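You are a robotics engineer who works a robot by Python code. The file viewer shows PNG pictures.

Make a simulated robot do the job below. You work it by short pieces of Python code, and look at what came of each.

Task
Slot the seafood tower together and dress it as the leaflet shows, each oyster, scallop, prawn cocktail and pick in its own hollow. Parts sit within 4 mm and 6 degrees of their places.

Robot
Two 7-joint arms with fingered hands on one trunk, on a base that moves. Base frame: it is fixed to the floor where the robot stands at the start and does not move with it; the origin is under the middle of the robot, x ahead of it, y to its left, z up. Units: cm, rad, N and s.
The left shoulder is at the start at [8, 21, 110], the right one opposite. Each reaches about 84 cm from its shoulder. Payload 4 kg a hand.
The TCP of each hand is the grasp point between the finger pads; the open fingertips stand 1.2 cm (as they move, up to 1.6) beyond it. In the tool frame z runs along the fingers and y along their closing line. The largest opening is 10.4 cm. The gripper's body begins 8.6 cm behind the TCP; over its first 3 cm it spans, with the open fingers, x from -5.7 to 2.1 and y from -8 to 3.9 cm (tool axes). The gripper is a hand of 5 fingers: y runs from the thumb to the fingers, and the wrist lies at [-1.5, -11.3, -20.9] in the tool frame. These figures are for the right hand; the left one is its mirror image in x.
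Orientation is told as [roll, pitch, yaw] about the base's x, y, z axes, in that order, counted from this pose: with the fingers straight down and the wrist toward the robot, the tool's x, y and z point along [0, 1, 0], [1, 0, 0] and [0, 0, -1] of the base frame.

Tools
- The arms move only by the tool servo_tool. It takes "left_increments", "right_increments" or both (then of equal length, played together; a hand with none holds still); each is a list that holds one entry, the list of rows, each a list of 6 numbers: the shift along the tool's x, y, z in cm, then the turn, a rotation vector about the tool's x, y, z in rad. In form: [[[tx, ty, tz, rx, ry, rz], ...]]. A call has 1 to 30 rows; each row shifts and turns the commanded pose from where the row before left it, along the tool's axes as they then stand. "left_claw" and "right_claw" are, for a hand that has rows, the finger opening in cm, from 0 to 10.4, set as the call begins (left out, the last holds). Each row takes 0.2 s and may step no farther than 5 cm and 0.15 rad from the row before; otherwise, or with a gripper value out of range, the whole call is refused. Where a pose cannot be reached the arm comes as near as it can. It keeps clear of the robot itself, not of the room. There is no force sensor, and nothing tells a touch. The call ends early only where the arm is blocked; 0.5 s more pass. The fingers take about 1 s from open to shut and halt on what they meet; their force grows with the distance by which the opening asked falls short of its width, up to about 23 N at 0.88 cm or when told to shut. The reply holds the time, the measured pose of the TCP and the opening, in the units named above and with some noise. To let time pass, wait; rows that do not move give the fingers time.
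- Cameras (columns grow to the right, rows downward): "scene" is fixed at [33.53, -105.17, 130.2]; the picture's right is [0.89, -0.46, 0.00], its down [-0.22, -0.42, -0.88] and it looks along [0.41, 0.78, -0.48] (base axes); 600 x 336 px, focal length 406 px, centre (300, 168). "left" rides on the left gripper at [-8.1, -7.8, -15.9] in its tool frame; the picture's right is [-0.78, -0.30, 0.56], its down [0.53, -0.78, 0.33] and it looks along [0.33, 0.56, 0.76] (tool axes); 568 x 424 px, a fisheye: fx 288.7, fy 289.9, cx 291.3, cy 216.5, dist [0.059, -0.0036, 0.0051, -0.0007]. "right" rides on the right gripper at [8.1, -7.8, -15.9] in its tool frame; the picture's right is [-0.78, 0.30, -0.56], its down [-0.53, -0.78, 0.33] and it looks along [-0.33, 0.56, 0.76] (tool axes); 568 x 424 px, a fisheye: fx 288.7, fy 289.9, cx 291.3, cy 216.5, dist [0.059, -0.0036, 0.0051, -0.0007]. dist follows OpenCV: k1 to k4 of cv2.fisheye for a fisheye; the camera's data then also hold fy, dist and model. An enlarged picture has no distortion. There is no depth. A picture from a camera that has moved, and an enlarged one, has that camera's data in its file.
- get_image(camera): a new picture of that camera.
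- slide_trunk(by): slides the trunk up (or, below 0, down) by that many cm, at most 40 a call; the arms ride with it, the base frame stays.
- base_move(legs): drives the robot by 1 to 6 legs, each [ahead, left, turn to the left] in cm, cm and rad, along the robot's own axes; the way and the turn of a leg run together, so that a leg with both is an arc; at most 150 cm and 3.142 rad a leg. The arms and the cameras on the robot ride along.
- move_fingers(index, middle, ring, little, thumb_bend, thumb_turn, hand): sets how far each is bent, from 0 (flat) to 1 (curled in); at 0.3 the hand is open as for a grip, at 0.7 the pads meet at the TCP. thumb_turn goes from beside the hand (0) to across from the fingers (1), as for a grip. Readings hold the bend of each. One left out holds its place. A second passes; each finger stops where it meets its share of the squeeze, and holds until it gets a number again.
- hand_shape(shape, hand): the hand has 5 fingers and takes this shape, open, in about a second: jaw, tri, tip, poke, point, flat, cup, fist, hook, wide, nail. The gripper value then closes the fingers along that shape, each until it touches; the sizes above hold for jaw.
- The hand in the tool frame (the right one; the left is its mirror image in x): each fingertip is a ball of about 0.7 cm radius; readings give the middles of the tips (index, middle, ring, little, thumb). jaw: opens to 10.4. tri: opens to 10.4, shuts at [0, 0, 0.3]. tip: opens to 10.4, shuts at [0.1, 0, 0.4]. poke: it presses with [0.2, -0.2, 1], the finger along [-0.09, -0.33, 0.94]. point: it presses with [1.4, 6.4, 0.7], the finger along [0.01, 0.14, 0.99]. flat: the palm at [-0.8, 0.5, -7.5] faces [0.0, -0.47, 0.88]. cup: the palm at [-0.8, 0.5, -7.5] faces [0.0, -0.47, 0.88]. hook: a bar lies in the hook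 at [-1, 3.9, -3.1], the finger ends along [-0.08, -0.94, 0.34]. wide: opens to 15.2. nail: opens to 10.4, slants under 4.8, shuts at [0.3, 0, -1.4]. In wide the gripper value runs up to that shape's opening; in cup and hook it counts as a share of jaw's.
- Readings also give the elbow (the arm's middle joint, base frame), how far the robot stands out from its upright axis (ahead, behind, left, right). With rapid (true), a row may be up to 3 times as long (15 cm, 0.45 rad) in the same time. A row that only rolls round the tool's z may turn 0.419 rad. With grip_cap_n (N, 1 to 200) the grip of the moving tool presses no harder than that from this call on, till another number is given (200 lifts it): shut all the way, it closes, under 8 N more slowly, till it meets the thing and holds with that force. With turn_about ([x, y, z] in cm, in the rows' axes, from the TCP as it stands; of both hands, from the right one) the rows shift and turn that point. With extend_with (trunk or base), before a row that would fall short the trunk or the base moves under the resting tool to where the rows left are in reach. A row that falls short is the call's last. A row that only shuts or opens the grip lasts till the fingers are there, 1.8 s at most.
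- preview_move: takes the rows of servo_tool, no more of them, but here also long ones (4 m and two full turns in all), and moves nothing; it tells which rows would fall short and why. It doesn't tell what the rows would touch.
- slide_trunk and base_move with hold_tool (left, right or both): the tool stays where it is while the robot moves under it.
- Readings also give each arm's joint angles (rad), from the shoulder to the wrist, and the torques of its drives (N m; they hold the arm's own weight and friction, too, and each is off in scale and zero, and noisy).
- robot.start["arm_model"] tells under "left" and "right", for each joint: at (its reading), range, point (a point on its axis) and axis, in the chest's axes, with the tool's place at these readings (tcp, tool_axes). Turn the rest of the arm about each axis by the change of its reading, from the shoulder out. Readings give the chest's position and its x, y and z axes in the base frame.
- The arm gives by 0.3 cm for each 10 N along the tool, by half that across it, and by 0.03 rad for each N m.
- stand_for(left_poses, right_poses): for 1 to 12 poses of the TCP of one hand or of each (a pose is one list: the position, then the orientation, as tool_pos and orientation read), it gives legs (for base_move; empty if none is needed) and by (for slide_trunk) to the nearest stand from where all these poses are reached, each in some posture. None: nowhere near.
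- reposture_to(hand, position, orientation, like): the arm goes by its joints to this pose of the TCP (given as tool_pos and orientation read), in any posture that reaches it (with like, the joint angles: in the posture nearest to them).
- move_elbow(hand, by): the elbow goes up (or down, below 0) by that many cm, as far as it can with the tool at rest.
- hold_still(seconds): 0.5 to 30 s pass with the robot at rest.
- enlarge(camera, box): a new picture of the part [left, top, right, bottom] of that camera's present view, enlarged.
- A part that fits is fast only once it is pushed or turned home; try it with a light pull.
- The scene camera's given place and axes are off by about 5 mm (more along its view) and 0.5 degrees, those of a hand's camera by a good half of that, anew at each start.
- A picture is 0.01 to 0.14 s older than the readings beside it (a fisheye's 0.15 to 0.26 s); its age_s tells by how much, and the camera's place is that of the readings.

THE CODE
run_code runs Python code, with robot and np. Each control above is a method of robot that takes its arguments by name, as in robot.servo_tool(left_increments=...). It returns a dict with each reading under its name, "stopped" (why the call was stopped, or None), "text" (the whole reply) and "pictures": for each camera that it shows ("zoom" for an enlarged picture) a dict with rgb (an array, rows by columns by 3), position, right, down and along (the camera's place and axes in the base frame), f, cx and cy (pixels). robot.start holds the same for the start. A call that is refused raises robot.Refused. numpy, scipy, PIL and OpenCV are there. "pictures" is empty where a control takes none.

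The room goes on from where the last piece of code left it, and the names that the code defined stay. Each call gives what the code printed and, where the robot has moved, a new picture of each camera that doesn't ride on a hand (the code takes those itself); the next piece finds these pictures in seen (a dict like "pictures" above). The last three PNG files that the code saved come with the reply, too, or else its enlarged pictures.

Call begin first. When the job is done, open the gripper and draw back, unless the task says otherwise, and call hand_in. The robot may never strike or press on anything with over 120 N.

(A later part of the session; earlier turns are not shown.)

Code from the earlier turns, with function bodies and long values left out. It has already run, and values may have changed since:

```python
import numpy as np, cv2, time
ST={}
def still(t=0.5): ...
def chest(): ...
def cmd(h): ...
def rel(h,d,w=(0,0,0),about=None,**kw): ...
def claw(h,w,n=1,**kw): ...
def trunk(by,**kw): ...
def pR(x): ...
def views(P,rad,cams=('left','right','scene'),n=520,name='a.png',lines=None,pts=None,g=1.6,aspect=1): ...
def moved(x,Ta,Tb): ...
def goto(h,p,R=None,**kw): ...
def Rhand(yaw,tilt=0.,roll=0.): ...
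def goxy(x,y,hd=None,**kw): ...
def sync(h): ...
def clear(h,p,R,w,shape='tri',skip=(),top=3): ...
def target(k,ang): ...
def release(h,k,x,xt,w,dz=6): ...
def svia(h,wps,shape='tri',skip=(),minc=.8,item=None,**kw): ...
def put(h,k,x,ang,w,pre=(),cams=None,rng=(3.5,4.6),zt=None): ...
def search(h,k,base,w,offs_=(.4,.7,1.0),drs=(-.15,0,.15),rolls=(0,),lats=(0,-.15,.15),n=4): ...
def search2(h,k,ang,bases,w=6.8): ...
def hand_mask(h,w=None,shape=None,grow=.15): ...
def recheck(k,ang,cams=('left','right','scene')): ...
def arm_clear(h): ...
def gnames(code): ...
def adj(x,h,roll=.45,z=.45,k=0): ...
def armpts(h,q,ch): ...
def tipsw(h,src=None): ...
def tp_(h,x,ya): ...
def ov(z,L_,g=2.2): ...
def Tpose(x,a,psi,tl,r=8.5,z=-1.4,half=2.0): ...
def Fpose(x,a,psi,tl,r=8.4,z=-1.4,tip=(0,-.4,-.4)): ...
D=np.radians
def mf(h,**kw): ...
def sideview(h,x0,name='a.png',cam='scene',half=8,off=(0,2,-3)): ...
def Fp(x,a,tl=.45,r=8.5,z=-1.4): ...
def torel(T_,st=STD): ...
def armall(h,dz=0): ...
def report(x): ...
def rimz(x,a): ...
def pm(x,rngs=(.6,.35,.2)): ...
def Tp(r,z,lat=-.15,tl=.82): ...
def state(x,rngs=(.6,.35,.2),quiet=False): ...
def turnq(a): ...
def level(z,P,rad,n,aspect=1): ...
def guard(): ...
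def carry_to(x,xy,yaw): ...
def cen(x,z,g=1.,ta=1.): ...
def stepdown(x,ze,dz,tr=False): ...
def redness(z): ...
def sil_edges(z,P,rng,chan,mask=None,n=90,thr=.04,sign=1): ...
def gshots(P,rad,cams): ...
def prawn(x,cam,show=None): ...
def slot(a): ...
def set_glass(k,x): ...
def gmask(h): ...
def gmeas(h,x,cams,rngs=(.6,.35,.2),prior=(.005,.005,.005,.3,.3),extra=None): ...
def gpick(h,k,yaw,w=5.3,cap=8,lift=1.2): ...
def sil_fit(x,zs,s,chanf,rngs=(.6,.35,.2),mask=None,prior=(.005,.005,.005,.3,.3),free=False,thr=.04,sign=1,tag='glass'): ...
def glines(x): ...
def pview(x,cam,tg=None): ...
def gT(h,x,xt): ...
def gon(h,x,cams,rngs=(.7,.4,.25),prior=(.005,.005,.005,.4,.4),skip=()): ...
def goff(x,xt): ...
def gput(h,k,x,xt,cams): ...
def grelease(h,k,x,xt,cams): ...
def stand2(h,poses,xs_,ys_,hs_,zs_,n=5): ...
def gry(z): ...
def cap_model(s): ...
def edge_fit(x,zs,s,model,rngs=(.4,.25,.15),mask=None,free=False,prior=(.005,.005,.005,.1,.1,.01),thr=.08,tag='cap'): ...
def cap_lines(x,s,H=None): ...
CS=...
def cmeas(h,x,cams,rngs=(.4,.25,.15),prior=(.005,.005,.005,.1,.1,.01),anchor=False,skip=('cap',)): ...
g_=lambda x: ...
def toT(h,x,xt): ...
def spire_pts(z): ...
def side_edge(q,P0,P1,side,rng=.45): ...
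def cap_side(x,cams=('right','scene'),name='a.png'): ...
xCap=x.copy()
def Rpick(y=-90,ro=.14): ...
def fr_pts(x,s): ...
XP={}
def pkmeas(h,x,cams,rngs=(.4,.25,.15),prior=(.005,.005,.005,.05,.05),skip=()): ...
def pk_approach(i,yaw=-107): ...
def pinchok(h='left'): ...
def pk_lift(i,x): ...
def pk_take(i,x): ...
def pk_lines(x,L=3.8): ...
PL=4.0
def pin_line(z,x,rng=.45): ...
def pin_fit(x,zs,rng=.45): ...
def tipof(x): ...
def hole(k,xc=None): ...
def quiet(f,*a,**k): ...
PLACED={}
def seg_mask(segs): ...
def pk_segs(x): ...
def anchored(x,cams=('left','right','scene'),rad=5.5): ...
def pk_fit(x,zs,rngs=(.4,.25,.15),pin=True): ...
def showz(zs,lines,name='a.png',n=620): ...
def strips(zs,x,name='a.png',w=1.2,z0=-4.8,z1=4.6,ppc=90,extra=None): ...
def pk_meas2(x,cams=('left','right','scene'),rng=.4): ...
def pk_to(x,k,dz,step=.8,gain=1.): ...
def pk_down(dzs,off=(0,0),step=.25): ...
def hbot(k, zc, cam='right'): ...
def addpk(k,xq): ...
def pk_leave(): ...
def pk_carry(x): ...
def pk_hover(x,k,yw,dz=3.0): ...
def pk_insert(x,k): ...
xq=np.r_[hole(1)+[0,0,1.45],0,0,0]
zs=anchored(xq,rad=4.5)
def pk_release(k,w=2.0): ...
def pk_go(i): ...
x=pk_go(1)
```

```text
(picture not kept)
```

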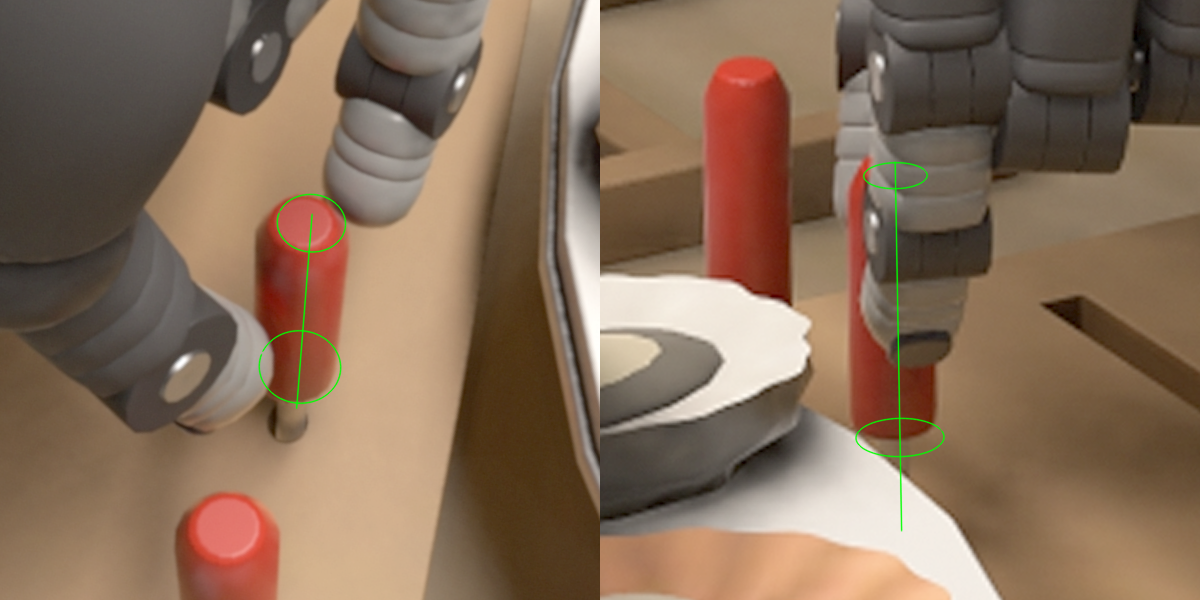

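```python
x=pk_take(1,x)
o=views(x[:3]+[0,0,0],5,('left','scene'),n=600,lines=pk_lines(x,PL))
Ta=cmd('left'); tp=Ta[1].T@(tipof(x)-Ta[0])
for k in(0,2):
  for yw in(-55,-45,-38,-32,-25,-18,-10):
    Rn=Rpick(yw); pn=hole(k)+[0,0,-2.55]-Rn@tp
    print(k,yw,pn.round(1),clear('left',pn,Rn,2.0,shape='tip',skip=('cap',),top=2),clear('left',pn,Rn,.7,shape='tip',skip=('cap',),top=2))
```

```text
opening 0.44 2.05
  pinch 2.08
 fit pick [78.15  1.27 84.21] lean [-2.1 -2.7] med 0.019 in 0.91 [61, 52] 
0 -55 [ 62.7  -4.3 110.8] [(-0.7, 'K3'), (1.15, 'K1')] [(-0.66, 'K3'), (1.21, 'K1')]
0 -45 [ 62.8  -4.2 110.8] [(-0.27, 'K3'), (0.95, 'K1')] [(-0.27, 'K3'), (1.07, 'K1')]
0 -38 [ 62.9  -4.2 110.8] [(0.01, 'K3'), (0.79, 'K1')] [(0.02, 'K3'), (0.96, 'K1')]
0 -32 [ 62.9  -4.1 110.8] [(0.25, 'K3'), (0.64, 'K1')] [(0.23, 'K3'), (0.85, 'K1')]
0 -25 [ 62.9  -4.1 110.8] [(0.47, 'K1'), (0.53, 'K3')] [(0.47, 'K3'), (0.74, 'K1')]
0 -18 [ 62.9  -4.  110.8] [(0.28, 'K1'), (0.8, 'K3')] [(0.62, 'K1'), (0.68, 'K3')]
0 -10 [ 62.9  -3.9 110.8] [(0.07, 'K1'), (1.11, 'K3')] [(0.51, 'K1'), (0.92, 'K3')]
2 -55 [ 60.7  -7.6 110.7] [(-0.18, 'K1'), (1.51, 'K3')] [(0.26, 'K1'), (1.51, 'K3')]
2 -45 [ 60.8  -7.5 110.7] [(0.01, 'K1'), (1.37, 'K3')] [(0.35, 'K1'), (1.25, 'K3')]
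2 -38 [ 60.9  -7.4 110.7] [(0.18, 'K1'), (1.16, 'K3')] [(0.43, 'K1'), (0.98, 'K3')]
2 -32 [ 60.9  -7.4 110.7] [(0.34, 'K1'), (0.9, 'K3')] [(0.52, 'K1'), (0.74, 'K3')]
2 -25 [ 60.9  -7.3 110.7] [(0.53, 'K1'), (0.57, 'K3')] [(0.45, 'K3'), (0.64, 'K1')]
2 -18 [ 60.9  -7.2 110.7] [(0.22, 'K3'), (0.73, 'K1')] [(0.14, 'K3'), (0.77, 'K1')]
2 -10 [ 60.9  -7.2 110.7] [(-0.18, 'K3'), (0.96, 'K1')] [(-0.2, 'K3'), (0.91, 'K1')]
at 1997 s; pictures: scene, none.png, a.png
```

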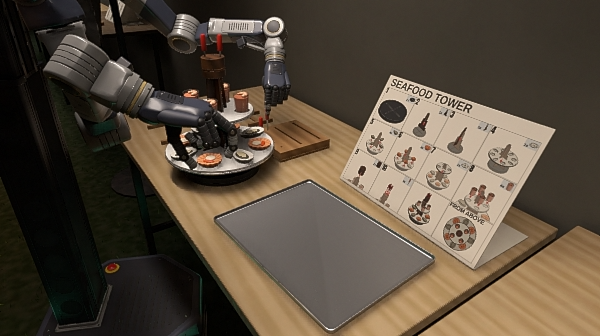

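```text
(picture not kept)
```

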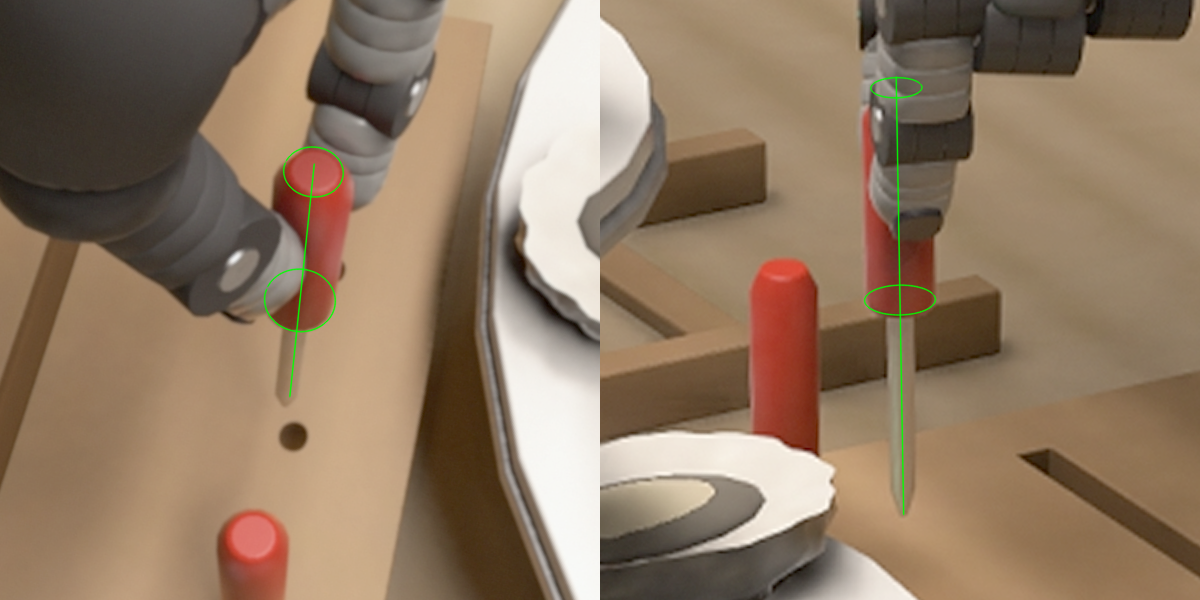

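```python
x=pk_carry(x)
print(svia('right',[(np.array([47,-26,110.]),Rhand(.45,.5))])); still()
x=pk_hover(x,0,-26,dz=3.5)
x,zs=pk_meas2(x,rng=.45); print('off',(tipof(x)-hole(0)).round(2),pinchok())
strips(zs,x,'b.png',z0=-5.3); showz(zs,cap_lines(xCap,CS))
```

```text
trunk None  [27.4, 7.73, 145.34]
drive None  [27.23, 7.79, 0.001]
drive None  [6.39, -3.12, -0.001]
[ 58.74   13.819 117.124] [31.3, 34.35, 126.75] [ 42.244 -44.901 117.637]
(array([ 0.13,  0.06, -0.01]), array([ 0.005,  0.002, -0.003]))
(array([0.057, 0.074, 0.026]), array([-0.001,  0.003, -0.001]))
[ 62.485  -4.061 113.686   0.046  -0.036   1.414] 2.33 [35.87, 25.95, 126.05]
   anchor left [-0.14  0.02 -0.04]
   anchor right [-0.04  0.02 -0.07]
   anchor scene [-0.14  0.03 -0.03]
    pin left 0.02 0.01 q 1.5
    pin right -0.01 -0.01 q 1.5
    pin scene 0.01 0.01 q 1.6
   lean [ 2.6 -1.7] tip [ 62.52  -4.05 109.69]
off [ 0.19 -0.17  3.5 ] 2.33
at 2017 s; pictures: scene, none.png, b.png, a.png
```

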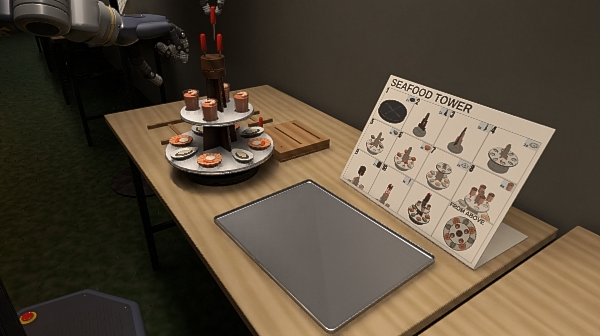

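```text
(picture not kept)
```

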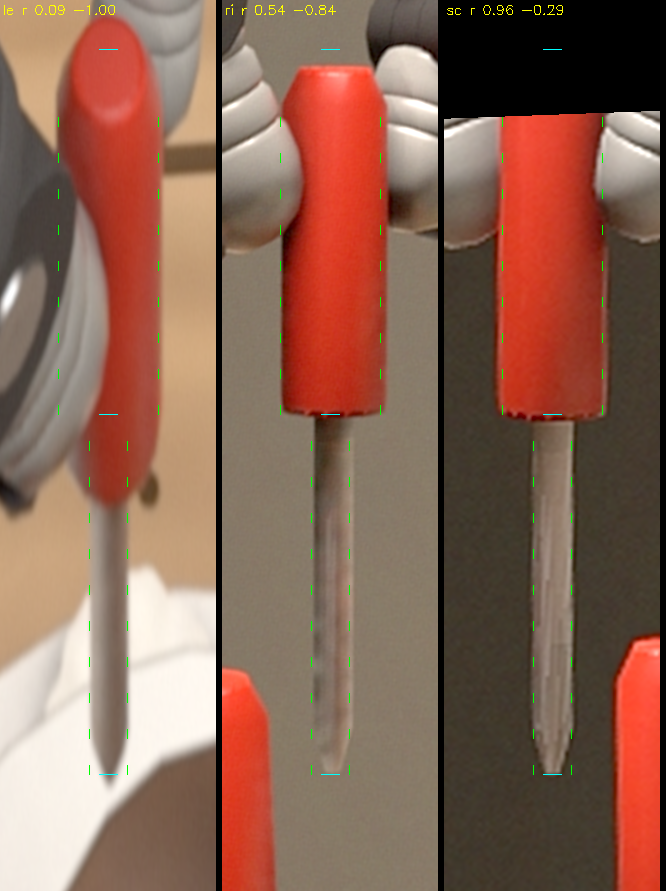

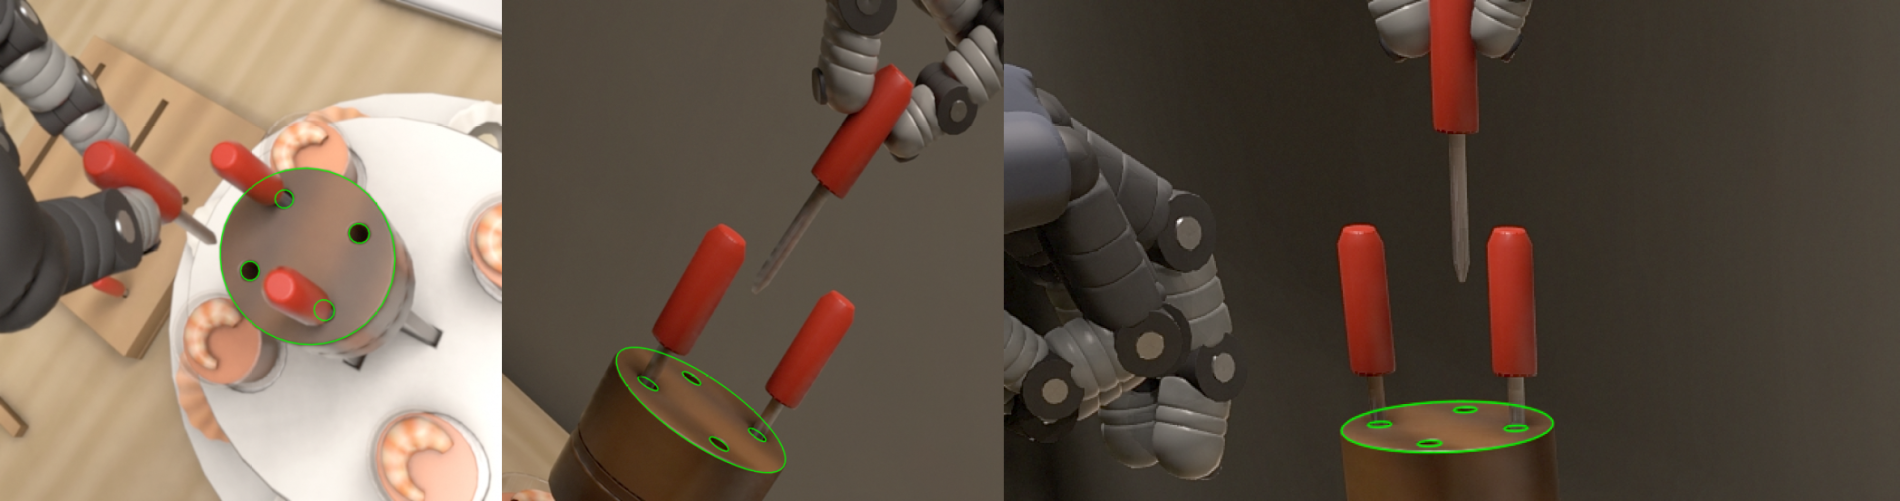

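```python
def pk_clr(x,k,dys=(-12,-8,-4,0,4,8,12)):
    for dy in dys:
        xt=x.copy(); xt[:3]=hole(k)+[0,0,PL]; xt[3:5]=0; xt[5]+=D(dy); p,R=toT('left',x,xt)(-2.55)
        print(dy,p.round(2),[clear('left',p,R,w,shape='tip',skip=('cap',),top=3) for w in(.7,1.7)])
pk_clr(x,0)
```

```text
-12 [ 62.43  -3.71 110.76] [[(0.23, 'K3'), (0.9, 'K1'), (6.86, 'tower')], [(0.14, 'K3'), (0.84, 'K1'), (6.88, 'tower')]]
-8 [ 62.42  -3.71 110.76] [[(0.35, 'K3'), (0.8, 'K1'), (6.85, 'tower')], [(0.28, 'K3'), (0.72, 'K1'), (6.87, 'tower')]]
-4 [ 62.41  -3.7  110.76] [[(0.46, 'K3'), (0.7, 'K1'), (6.84, 'tower')], [(0.41, 'K3'), (0.61, 'K1'), (6.85, 'tower')]]
0 [ 62.39  -3.69 110.76] [[(0.58, 'K3'), (0.59, 'K1'), (6.82, 'tower')], [(0.48, 'K1'), (0.54, 'K3'), (6.83, 'tower')]]
4 [ 62.38  -3.69 110.76] [[(0.47, 'K1'), (0.7, 'K3'), (6.81, 'tower')], [(0.35, 'K1'), (0.67, 'K3'), (6.82, 'tower')]]
8 [ 62.37  -3.69 110.76] [[(0.36, 'K1'), (0.8, 'K3'), (6.8, 'tower')], [(0.21, 'K1'), (0.79, 'K3'), (6.8, 'tower')]]
12 [ 62.35  -3.68 110.76] [[(0.24, 'K1'), (0.9, 'K3'), (6.79, 'tower')], [(0.08, 'K1'), (0.9, 'K3'), (6.79, 'tower')]]
at 2017 s; pictures: none, as the robot has not moved
```

```python
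x=pk_to(x,0,1.6); x,zs=pk_meas2(x,rng=.3); print('off',(tipof(x)-hole(0)).round(2),pinchok())
x=pk_to(x,0,.4,gain=.5); x,zs=pk_meas2(x,rng=.25); print('off',(tipof(x)-hole(0)).round(2),pinchok())
strips(zs,x,'b.png',z0=-5.3)
```

```text
anchor left [-0.09  0.02 -0.03]
   anchor right [-0.03  0.01 -0.06]
   anchor scene [-0.14  0.03 -0.03]
    pin left 0.07 0.10 q 1.5
    pin right -0.13 -0.11 q 1.4
    pin scene 0.05 0.07 q 1.8
   lean [0.4 0.4] tip [ 62.26  -3.83 107.79]
off [-0.06  0.05  1.6 ] 2.33
   anchor left [-0.08 -0.06 -0.03]
   anchor right [-0.03  0.01 -0.06]
   anchor scene [-0.14  0.03 -0.03]
    pin left 0.13 0.10 q 1.5
    pin right -0.16 -0.16 q 1.7
    pin scene 0.10 0.07 q 1.9
   lean [-0.  -0.8] tip [ 62.25  -3.84 106.59]
off [-0.08  0.05  0.4 ] 2.33
at 2021 s; pictures: scene, none.png, b.png
```

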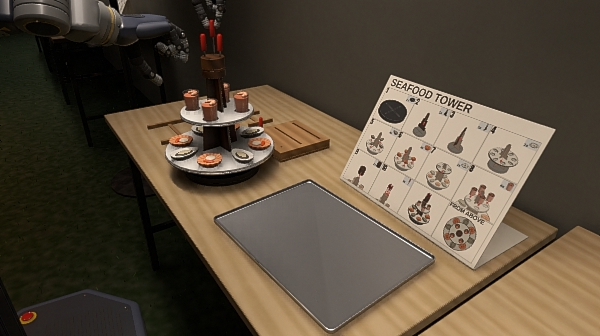

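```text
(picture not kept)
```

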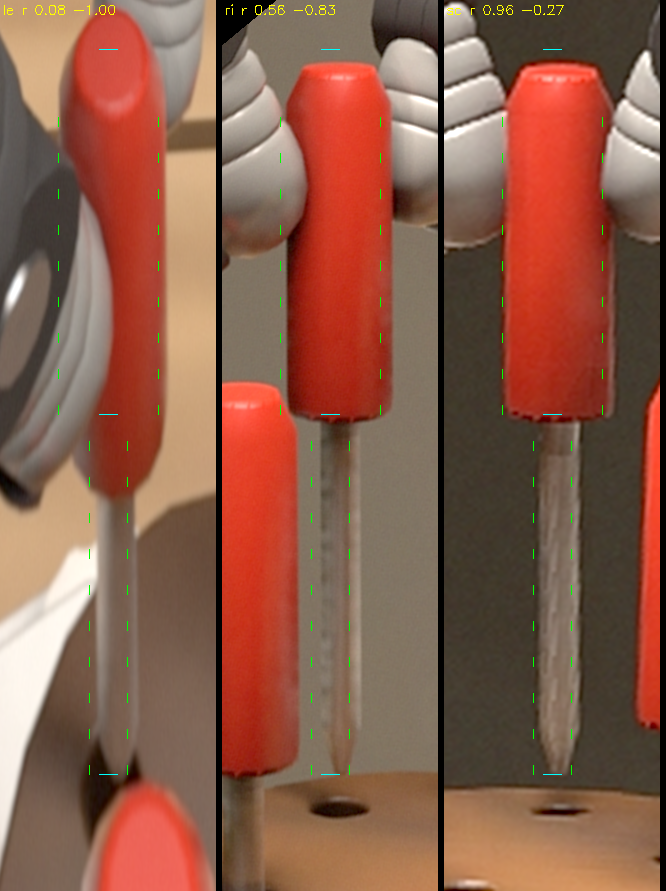

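```python
x=pin_fit(x,[zs[0],zs[2]],.25); print(np.degrees(pR(x)[:2,2]).round(1),(tipof(x)-hole(0)).round(2))
assert np.linalg.norm((tipof(x)-hole(0))[:2])<.15
x=pk_insert(x,0)
xq=np.r_[hole(0)+[0,0,1.45],0,0,0]; zs=anchored(xq,rad=4.5); strips(zs,xq,'b.png',z0=-2.5,w=3.2,ppc=80)
```

```text
pin left 0.13 0.10 q 1.5
    pin scene 0.08 0.08 q 1.9
[-0.2 -1.3] [-0.02 -0.04  0.4 ]
  z 112.96 F [ 0.2 -0.2 -0.4] 2.28
  z 112.36 F [ 0.5 -0.1 -0.8] 2.31
   cmd 3.07 seen 3.12
  z 111.66 F [-0.1  0.2 -0.1] 2.18
  z 111.06 F [ 0.1  0.1 -0.4] 2.18
  z 110.62 F [-0.1  0.3  0.5] 2.18
   cmd 1.33 seen 1.43 1.41
   anchor left [-0.11 -0.05 -0.05]
   anchor right [-0.03  0.01 -0.06]
   anchor scene [-0.13  0.03 -0.03]
at 2030 s; pictures: scene, none.png, b.png
```

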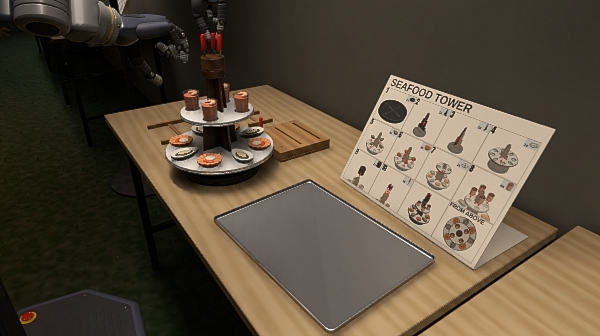

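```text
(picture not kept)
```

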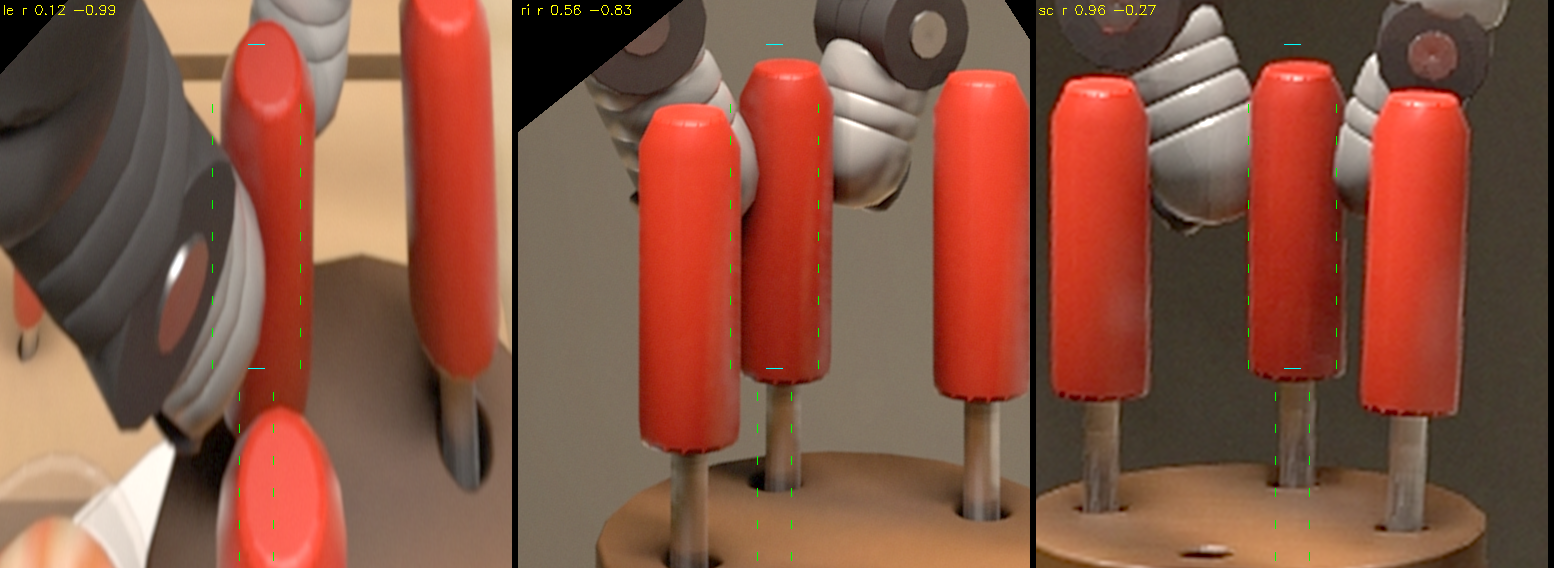

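```python
rel('left',[-.02,.1,.25]); still(); rel('left',[0,0,-.17]); still()
xk=pk_release(0,1.7)
```

```text
[-0.13, 1.5, 0.43] [0.08, -1.72, 0.36]
   anchor left [-0.12 -0.04 -0.04]
   anchor right [-0.04  0.01 -0.06]
   anchor scene [-0.14  0.03 -0.03]
 fit handle [ 62.48  -4.02 107.64] lean [ 2.1 -2.5] med 0.027 in 0.87 [72, 76, 58] 
  hb 1.49
at 2038 s; pictures: scene, none.png, a.png
```

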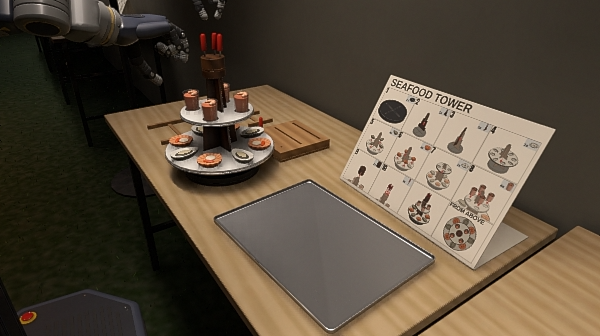

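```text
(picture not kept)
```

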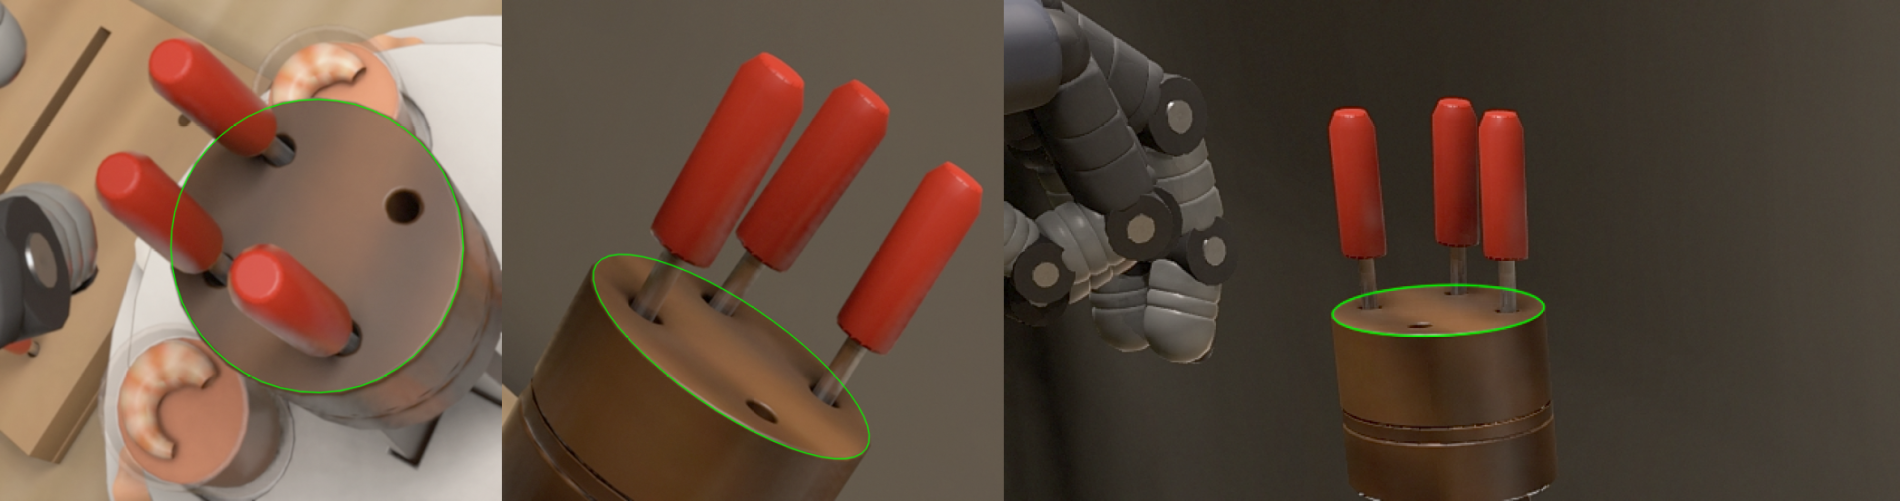

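```python
x=pk_go(0)
```

```text
(array([ 0.13,  0.08, -0.01]), array([0.001, 0.004, 0.002]))
(array([-0.04,  0.14, -0.09]), array([-0.002, -0.   , -0.001]))
drive None  [26.88, 8.71, -0.292]
left [ 84.8  11.5 115.1] ([(33.2, 'C1'), (34.6, 'small')], np.float64(106.8))
right [ 50.  -42.5 117.4] ([(19.5, 'O1'), (19.6, 'small')], np.float64(96.5))
trunk None  [27.23, 8.19, 126.23]
 fit pick [77.63  5.03 79.55] lean [-1.8 -1.5] med 0.007 in 0.99 [72] 
  cmd-cam [-0.03  0.02 -0.02] [(3.24, 'O3'), (6.17, 'S2')]
[60.66, 32.35, 104.37]
at 2059 s; pictures: scene, none.png, a.png
```

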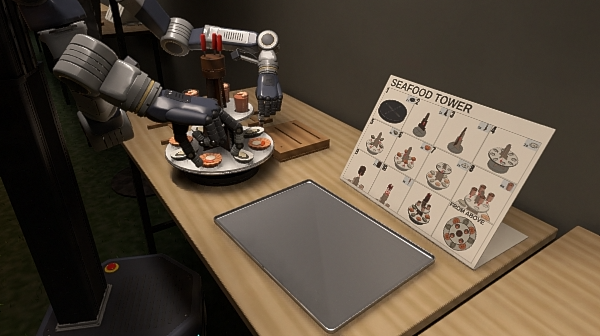

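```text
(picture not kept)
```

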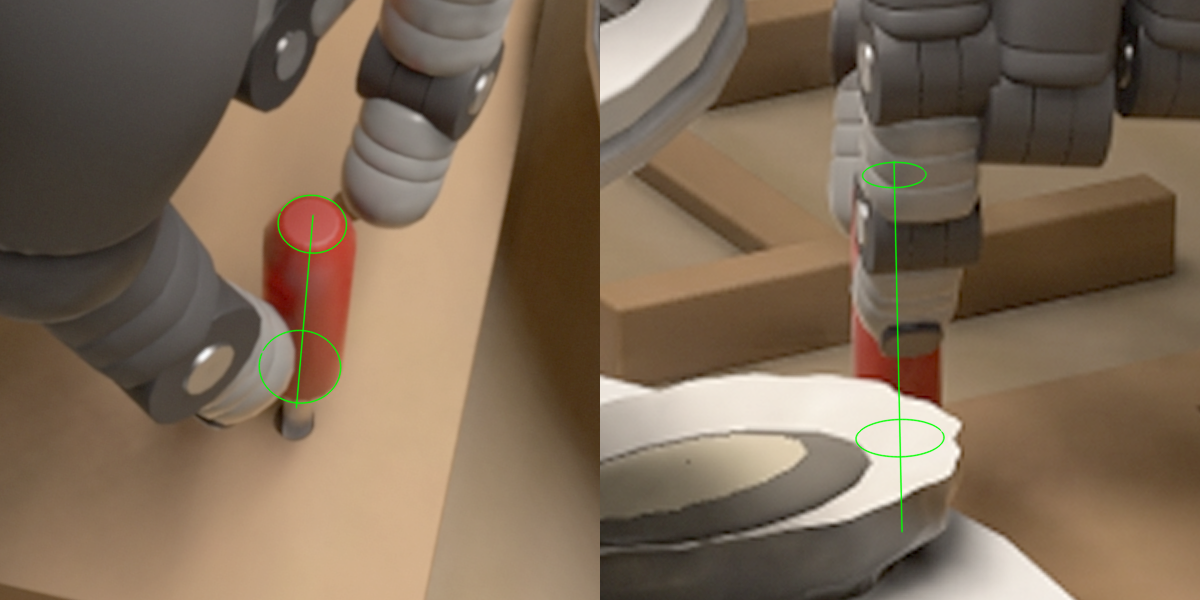

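```python
rel('left',[.11,0,0]); still()
x=pk_take(0,x)
o=views(x[:3]+[0,0,0],5,('left','scene'),n=600,lines=pk_lines(x,PL))
```

```text
opening 0.56 2.17
  pinch 2.21
 fit pick [77.51  5.02 84.27] lean [-2.5 -3.2] med 0.013 in 0.82 [65, 55]
at 2066 s; pictures: scene, none.png, a.png
```

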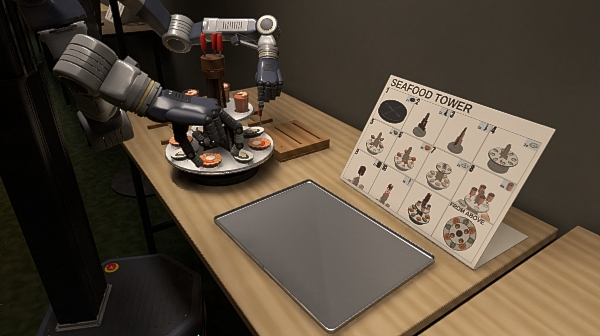

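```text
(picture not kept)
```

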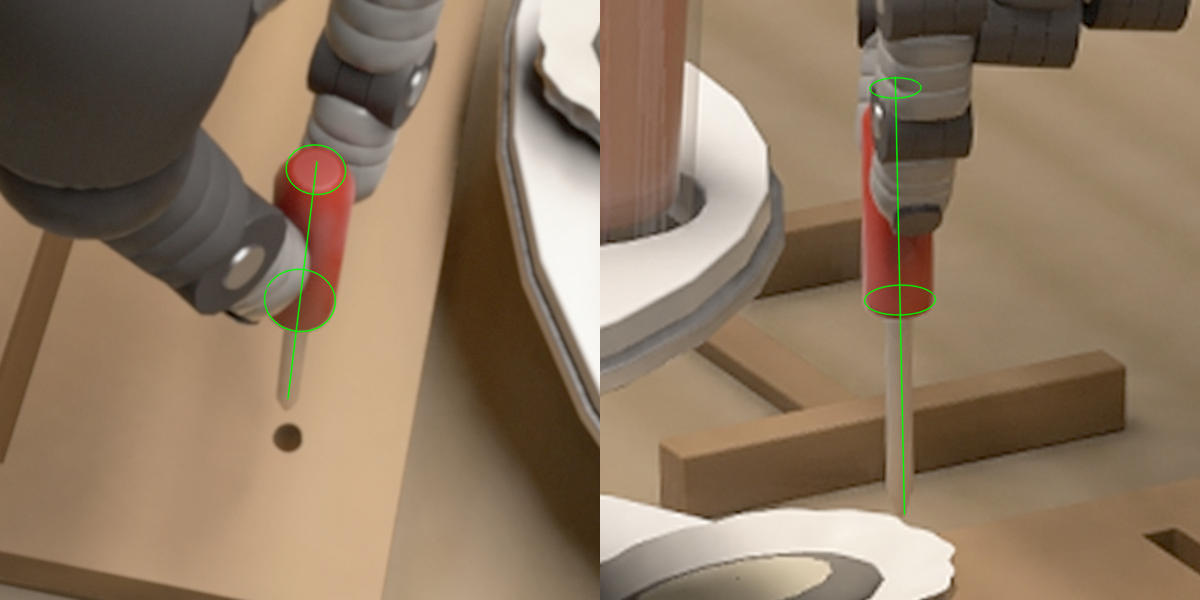

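```python
x=pk_carry(x)
print(svia('right',[(np.array([47,-26,110.]),Rhand(.45,.5))])); still()
x=pk_hover(x,2,-28,dz=3.5)
x,zs=pk_meas2(x,rng=.45); print('off',(tipof(x)-hole(2)).round(2),pinchok())
strips(zs,x,'b.png',z0=-5.3); showz(zs,cap_lines(xCap,CS)); pk_clr(x,2)
```

```text
trunk None  [27.18, 8.13, 145.3]
drive None  [26.92, 8.13, -0.0]
drive None  [6.98, -2.81, 0.003]
[ 59.481  12.692 117.385] [32.64, 34.99, 127.31] [ 43.593 -44.845 117.615]
(array([ 0.15,  0.01, -0.02]), array([-0.002,  0.002,  0.002]))
(array([0.085, 0.13 , 0.198]), array([0.001, 0.003, 0.001]))
[ 60.509  -7.358 113.646   0.056  -0.043   1.379] 2.15 [36.77, 25.26, 125.95]
   anchor left [ 0.   -0.13 -0.01]
   anchor right [ 0.   -0.03 -0.03]
   anchor scene [-0.13  0.03 -0.03]
    pin left -0.01 -0.01 q 1.3
    pin right 0.01 -0.01 q 1.6
    pin scene -0.01 0.01 q 1.6
   lean [ 1.8 -2.1] tip [ 60.49  -7.22 109.65]
off [ 0.17 -0.07  3.49] 2.24
-12 [ 60.36  -6.83 110.64] [[(-0.12, 'K1'), (0.76, 'K3'), (1.61, 'K0')], [(-0.19, 'K1'), (0.83, 'K3'), (1.61, 'K0')]]
-8 [ 60.34  -6.83 110.64] [[(-0.0, 'K1'), (0.64, 'K3'), (1.56, 'K0')], [(-0.03, 'K1'), (0.69, 'K3'), (1.56, 'K0')]]
-4 [ 60.31  -6.83 110.64] [[(0.12, 'K1'), (0.51, 'K3'), (1.53, 'K0')], [(0.13, 'K1'), (0.53, 'K3'), (1.53, 'K0')]]
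0 [ 60.29  -6.83 110.64] [[(0.24, 'K1'), (0.4, 'K3'), (1.52, 'K0')], [(0.3, 'K1'), (0.37, 'K3'), (1.52, 'K0')]]
4 [ 60.27  -6.84 110.64] [[(0.28, 'K3'), (0.36, 'K1'), (1.49, 'K0')], [(0.22, 'K3'), (0.46, 'K1'), (1.49, 'K0')]]
8 [ 60.25  -6.84 110.64] [[(0.17, 'K3'), (0.49, 'K1'), (1.44, 'K0')], [(0.06, 'K3'), (0.62, 'K1'), (1.44, 'K0')]]
12 [ 60.23  -6.85 110.64] [[(0.08, 'K3'), (0.62, 'K1'), (1.42, 'K0')], [(-0.08, 'K3'), (0.77, 'K1'), (1.42, 'K0')]]
at 2086 s; pictures: scene, none.png, b.png, a.png
```

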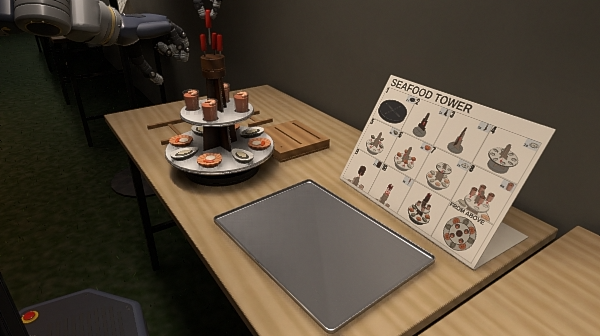

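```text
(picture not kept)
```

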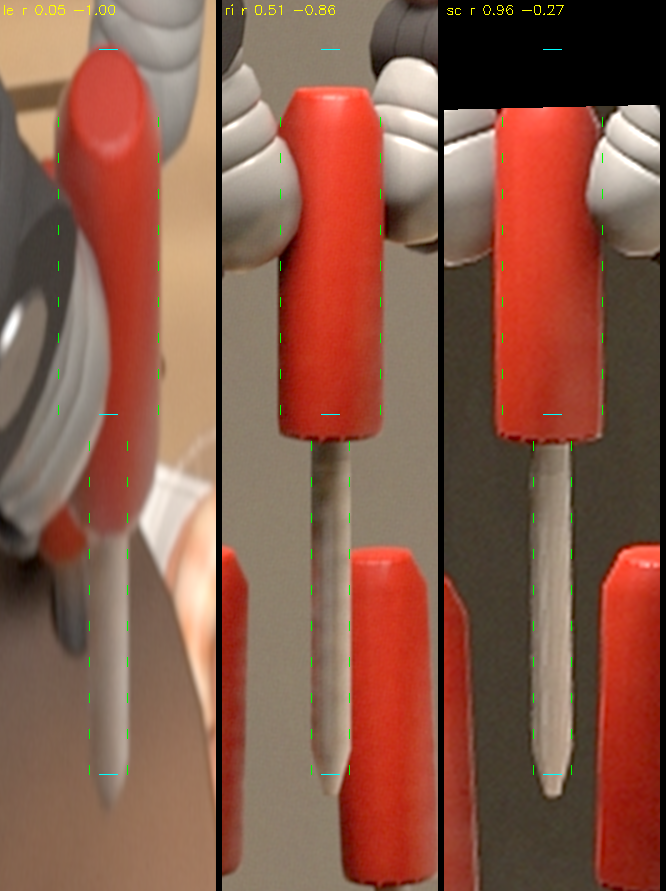

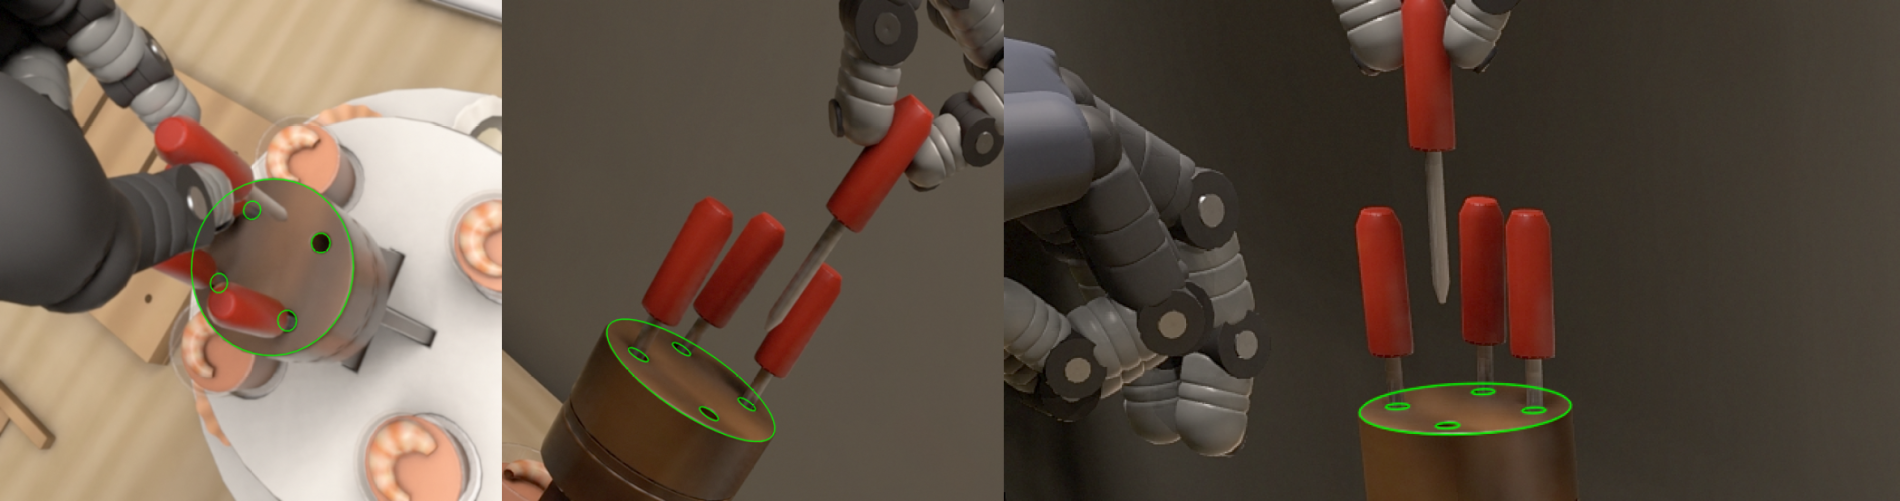

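```python
x[2]-=.25
Ta=cmd('left'); xt=x.copy(); xt[:3]=hole(2)+[0,0,PL]; xt[3:5]=0; xt[5]+=D(2); p,R=toT('left',x,xt)(1.6); goto('left',p,R,step=.8,astep=.03); still(); x=moved(x,Ta,cmd('left'))
x,zs=pk_meas2(x,('left','scene'),rng=.3); print('off',(tipof(x)-hole(2)).round(2),pinchok())
x=pk_to(x,2,.4,gain=.5); zs=anchored(x,rad=5); x=pin_fit(x,[zs[0],zs[2]],.25); print('off',(tipof(x)-hole(2)).round(2),np.degrees(pR(x)[:2,2]).round(1),pinchok())
strips(zs,x,'b.png',z0=-5.3)
```

```text
anchor left [ 0.05 -0.07  0.02]
   anchor scene [-0.14  0.03 -0.03]
    pin left -0.05 0.02 q 1.4
    pin scene 0.01 0.01 q 1.7
   lean [-0.3 -1.1] tip [ 60.26  -7.01 107.76]
off [-0.07  0.14  1.6 ] 2.24
   anchor left [-0.08 -0.06 -0.05]
   anchor right [ 0.01 -0.02 -0.02]
   anchor scene [-0.14  0.03 -0.02]
    pin left -0.02 0.04 q 1.5
    pin scene 0.04 0.04 q 1.7
off [0.04 0.01 0.4 ] [0.1 0.3] 2.24
at 2090 s; pictures: scene, none.png, b.png
```

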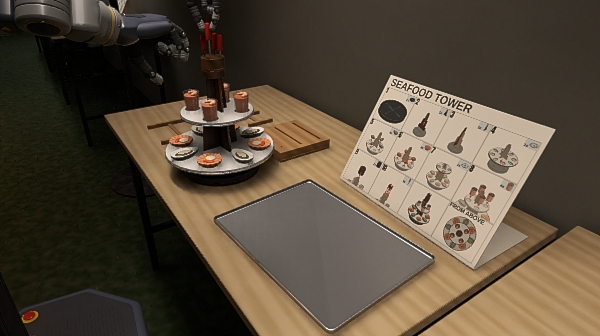

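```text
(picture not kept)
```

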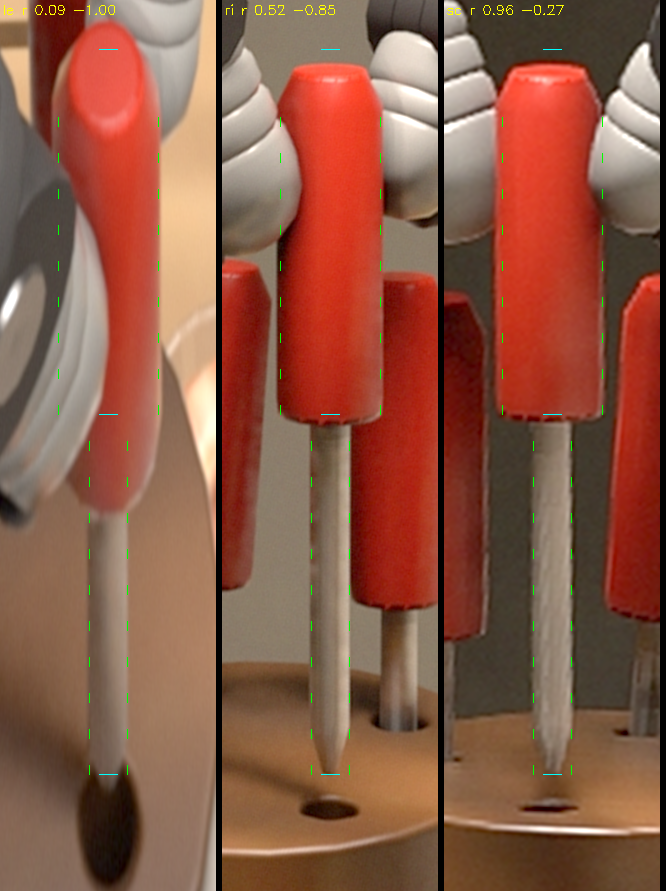

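```python
x=pk_insert(x,2)
xq=np.r_[hole(2)+[0,0,1.45],0,0,0]; zs=anchored(xq,rad=4.5); strips(zs,xq,'b.png',z0=-2.5,w=3.2,ppc=80)
```

```text
z 113.09 F [ 0.2 -0.  -0.2] 2.35
  z 112.49 F [ 0.4 -0.4 -0.6] 2.35
   cmd 3.04 seen 3.08
  z 111.79 F [ 0.3 -0.3 -0.5] 2.35
  z 111.19 F [ 0.4 -0.1 -0.4] 2.35
  z 110.79 F [ 0.2 -0.1  1.1] 2.1
   cmd 1.34 seen 1.48 1.48
   anchor left [ 0.01 -0.09 -0.  ]
   anchor right [ 0.   -0.02 -0.02]
   anchor scene [-0.15  0.03 -0.04]
at 2099 s; pictures: scene, none.png, b.png
```

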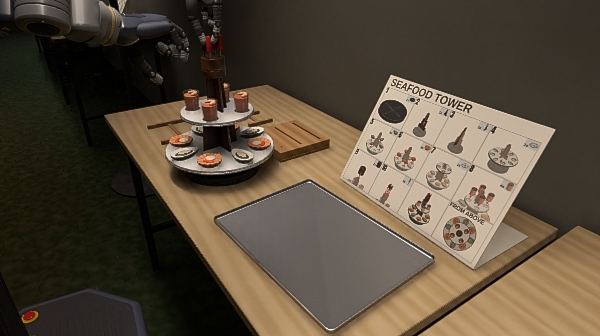

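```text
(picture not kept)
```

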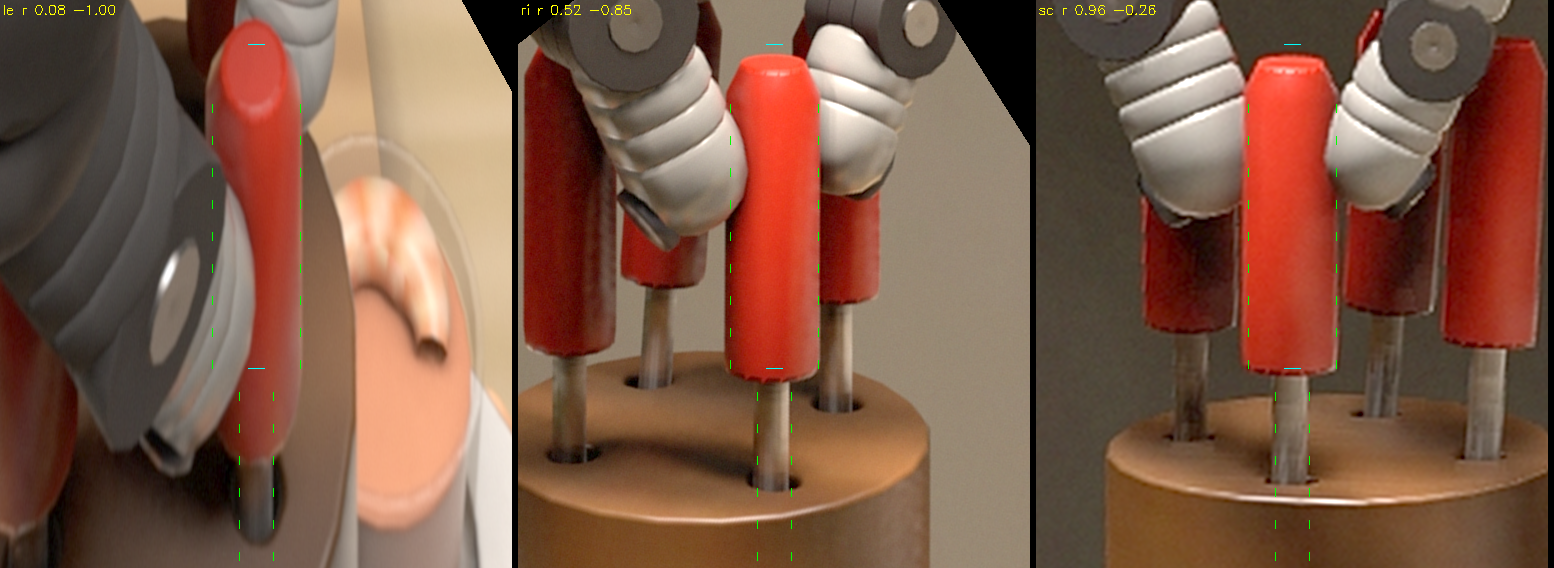

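```python
xk=pk_release(2,1.7)
rel('left',[0,0,2],step=.8); still()
zs=anchored(np.r_[xCap[:3]+[0,0,3],0,0,0],rad=5.5)
old=dict(PLACED)
for k in range(4):
    PLACED.clear(); PLACED.update({j:v for j,v in old.items() if j!=k})
    xk=pk_fit(old[k],zs,(.3,.2,.12),pin=False); print(k,'offset from hole',(xk[:3]-hole(k)).round(2),'tilt %.1f'%np.degrees(np.arccos(pR(xk)[2,2])))
PLACED.clear(); PLACED.update(old)
showz(zs,[])
```

```text
[-0.07, 1.5, 0.41] [-0.03, -1.6, 0.21]
   anchor left [-0.02  0.   -0.01]
   anchor right [ 0.   -0.02 -0.02]
   anchor scene [-0.14  0.03 -0.03]
 fit handle [ 60.35  -7.37 107.65] lean [ 0.  -1.2] med 0.022 in 0.84 [79, 45, 65] 
  hb 1.47
   anchor left [-0.09  0.01 -0.04]
   anchor right [ 0.   -0.02 -0.03]
   anchor scene [-0.14  0.03 -0.03]
 fit handle [ 62.49  -4.03 107.64] lean [ 2.3 -2.4] med 0.019 in 0.98 [6, 81, 28] 
0 offset from hole [ 0.17 -0.14  1.45] tilt 3.3
 fit handle [ 59.75  -4.46 107.65] lean [-2.6 -0.2] med 0.033 in 0.85 [53, 81, 89] 
1 offset from hole [0.06 0.05 1.48] tilt 2.6
 fit handle [ 60.34  -7.36 107.66] lean [ 0.6 -1.2] med 0.017 in 0.87 [76, 44, 64] 
2 offset from hole [ 0.02 -0.21  1.5 ] tilt 1.4
 fit handle [ 63.15  -6.35 107.62] lean [1.6 0.7] med 0.017 in 0.98 [55, 47, 64] 
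3 offset from hole [0.19 0.17 1.45] tilt 1.7
at 2107 s; pictures: scene, none.png, a.png
```

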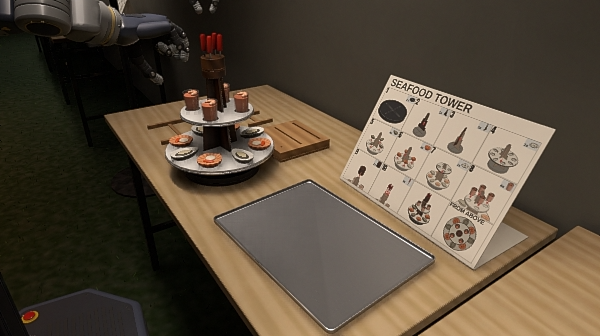

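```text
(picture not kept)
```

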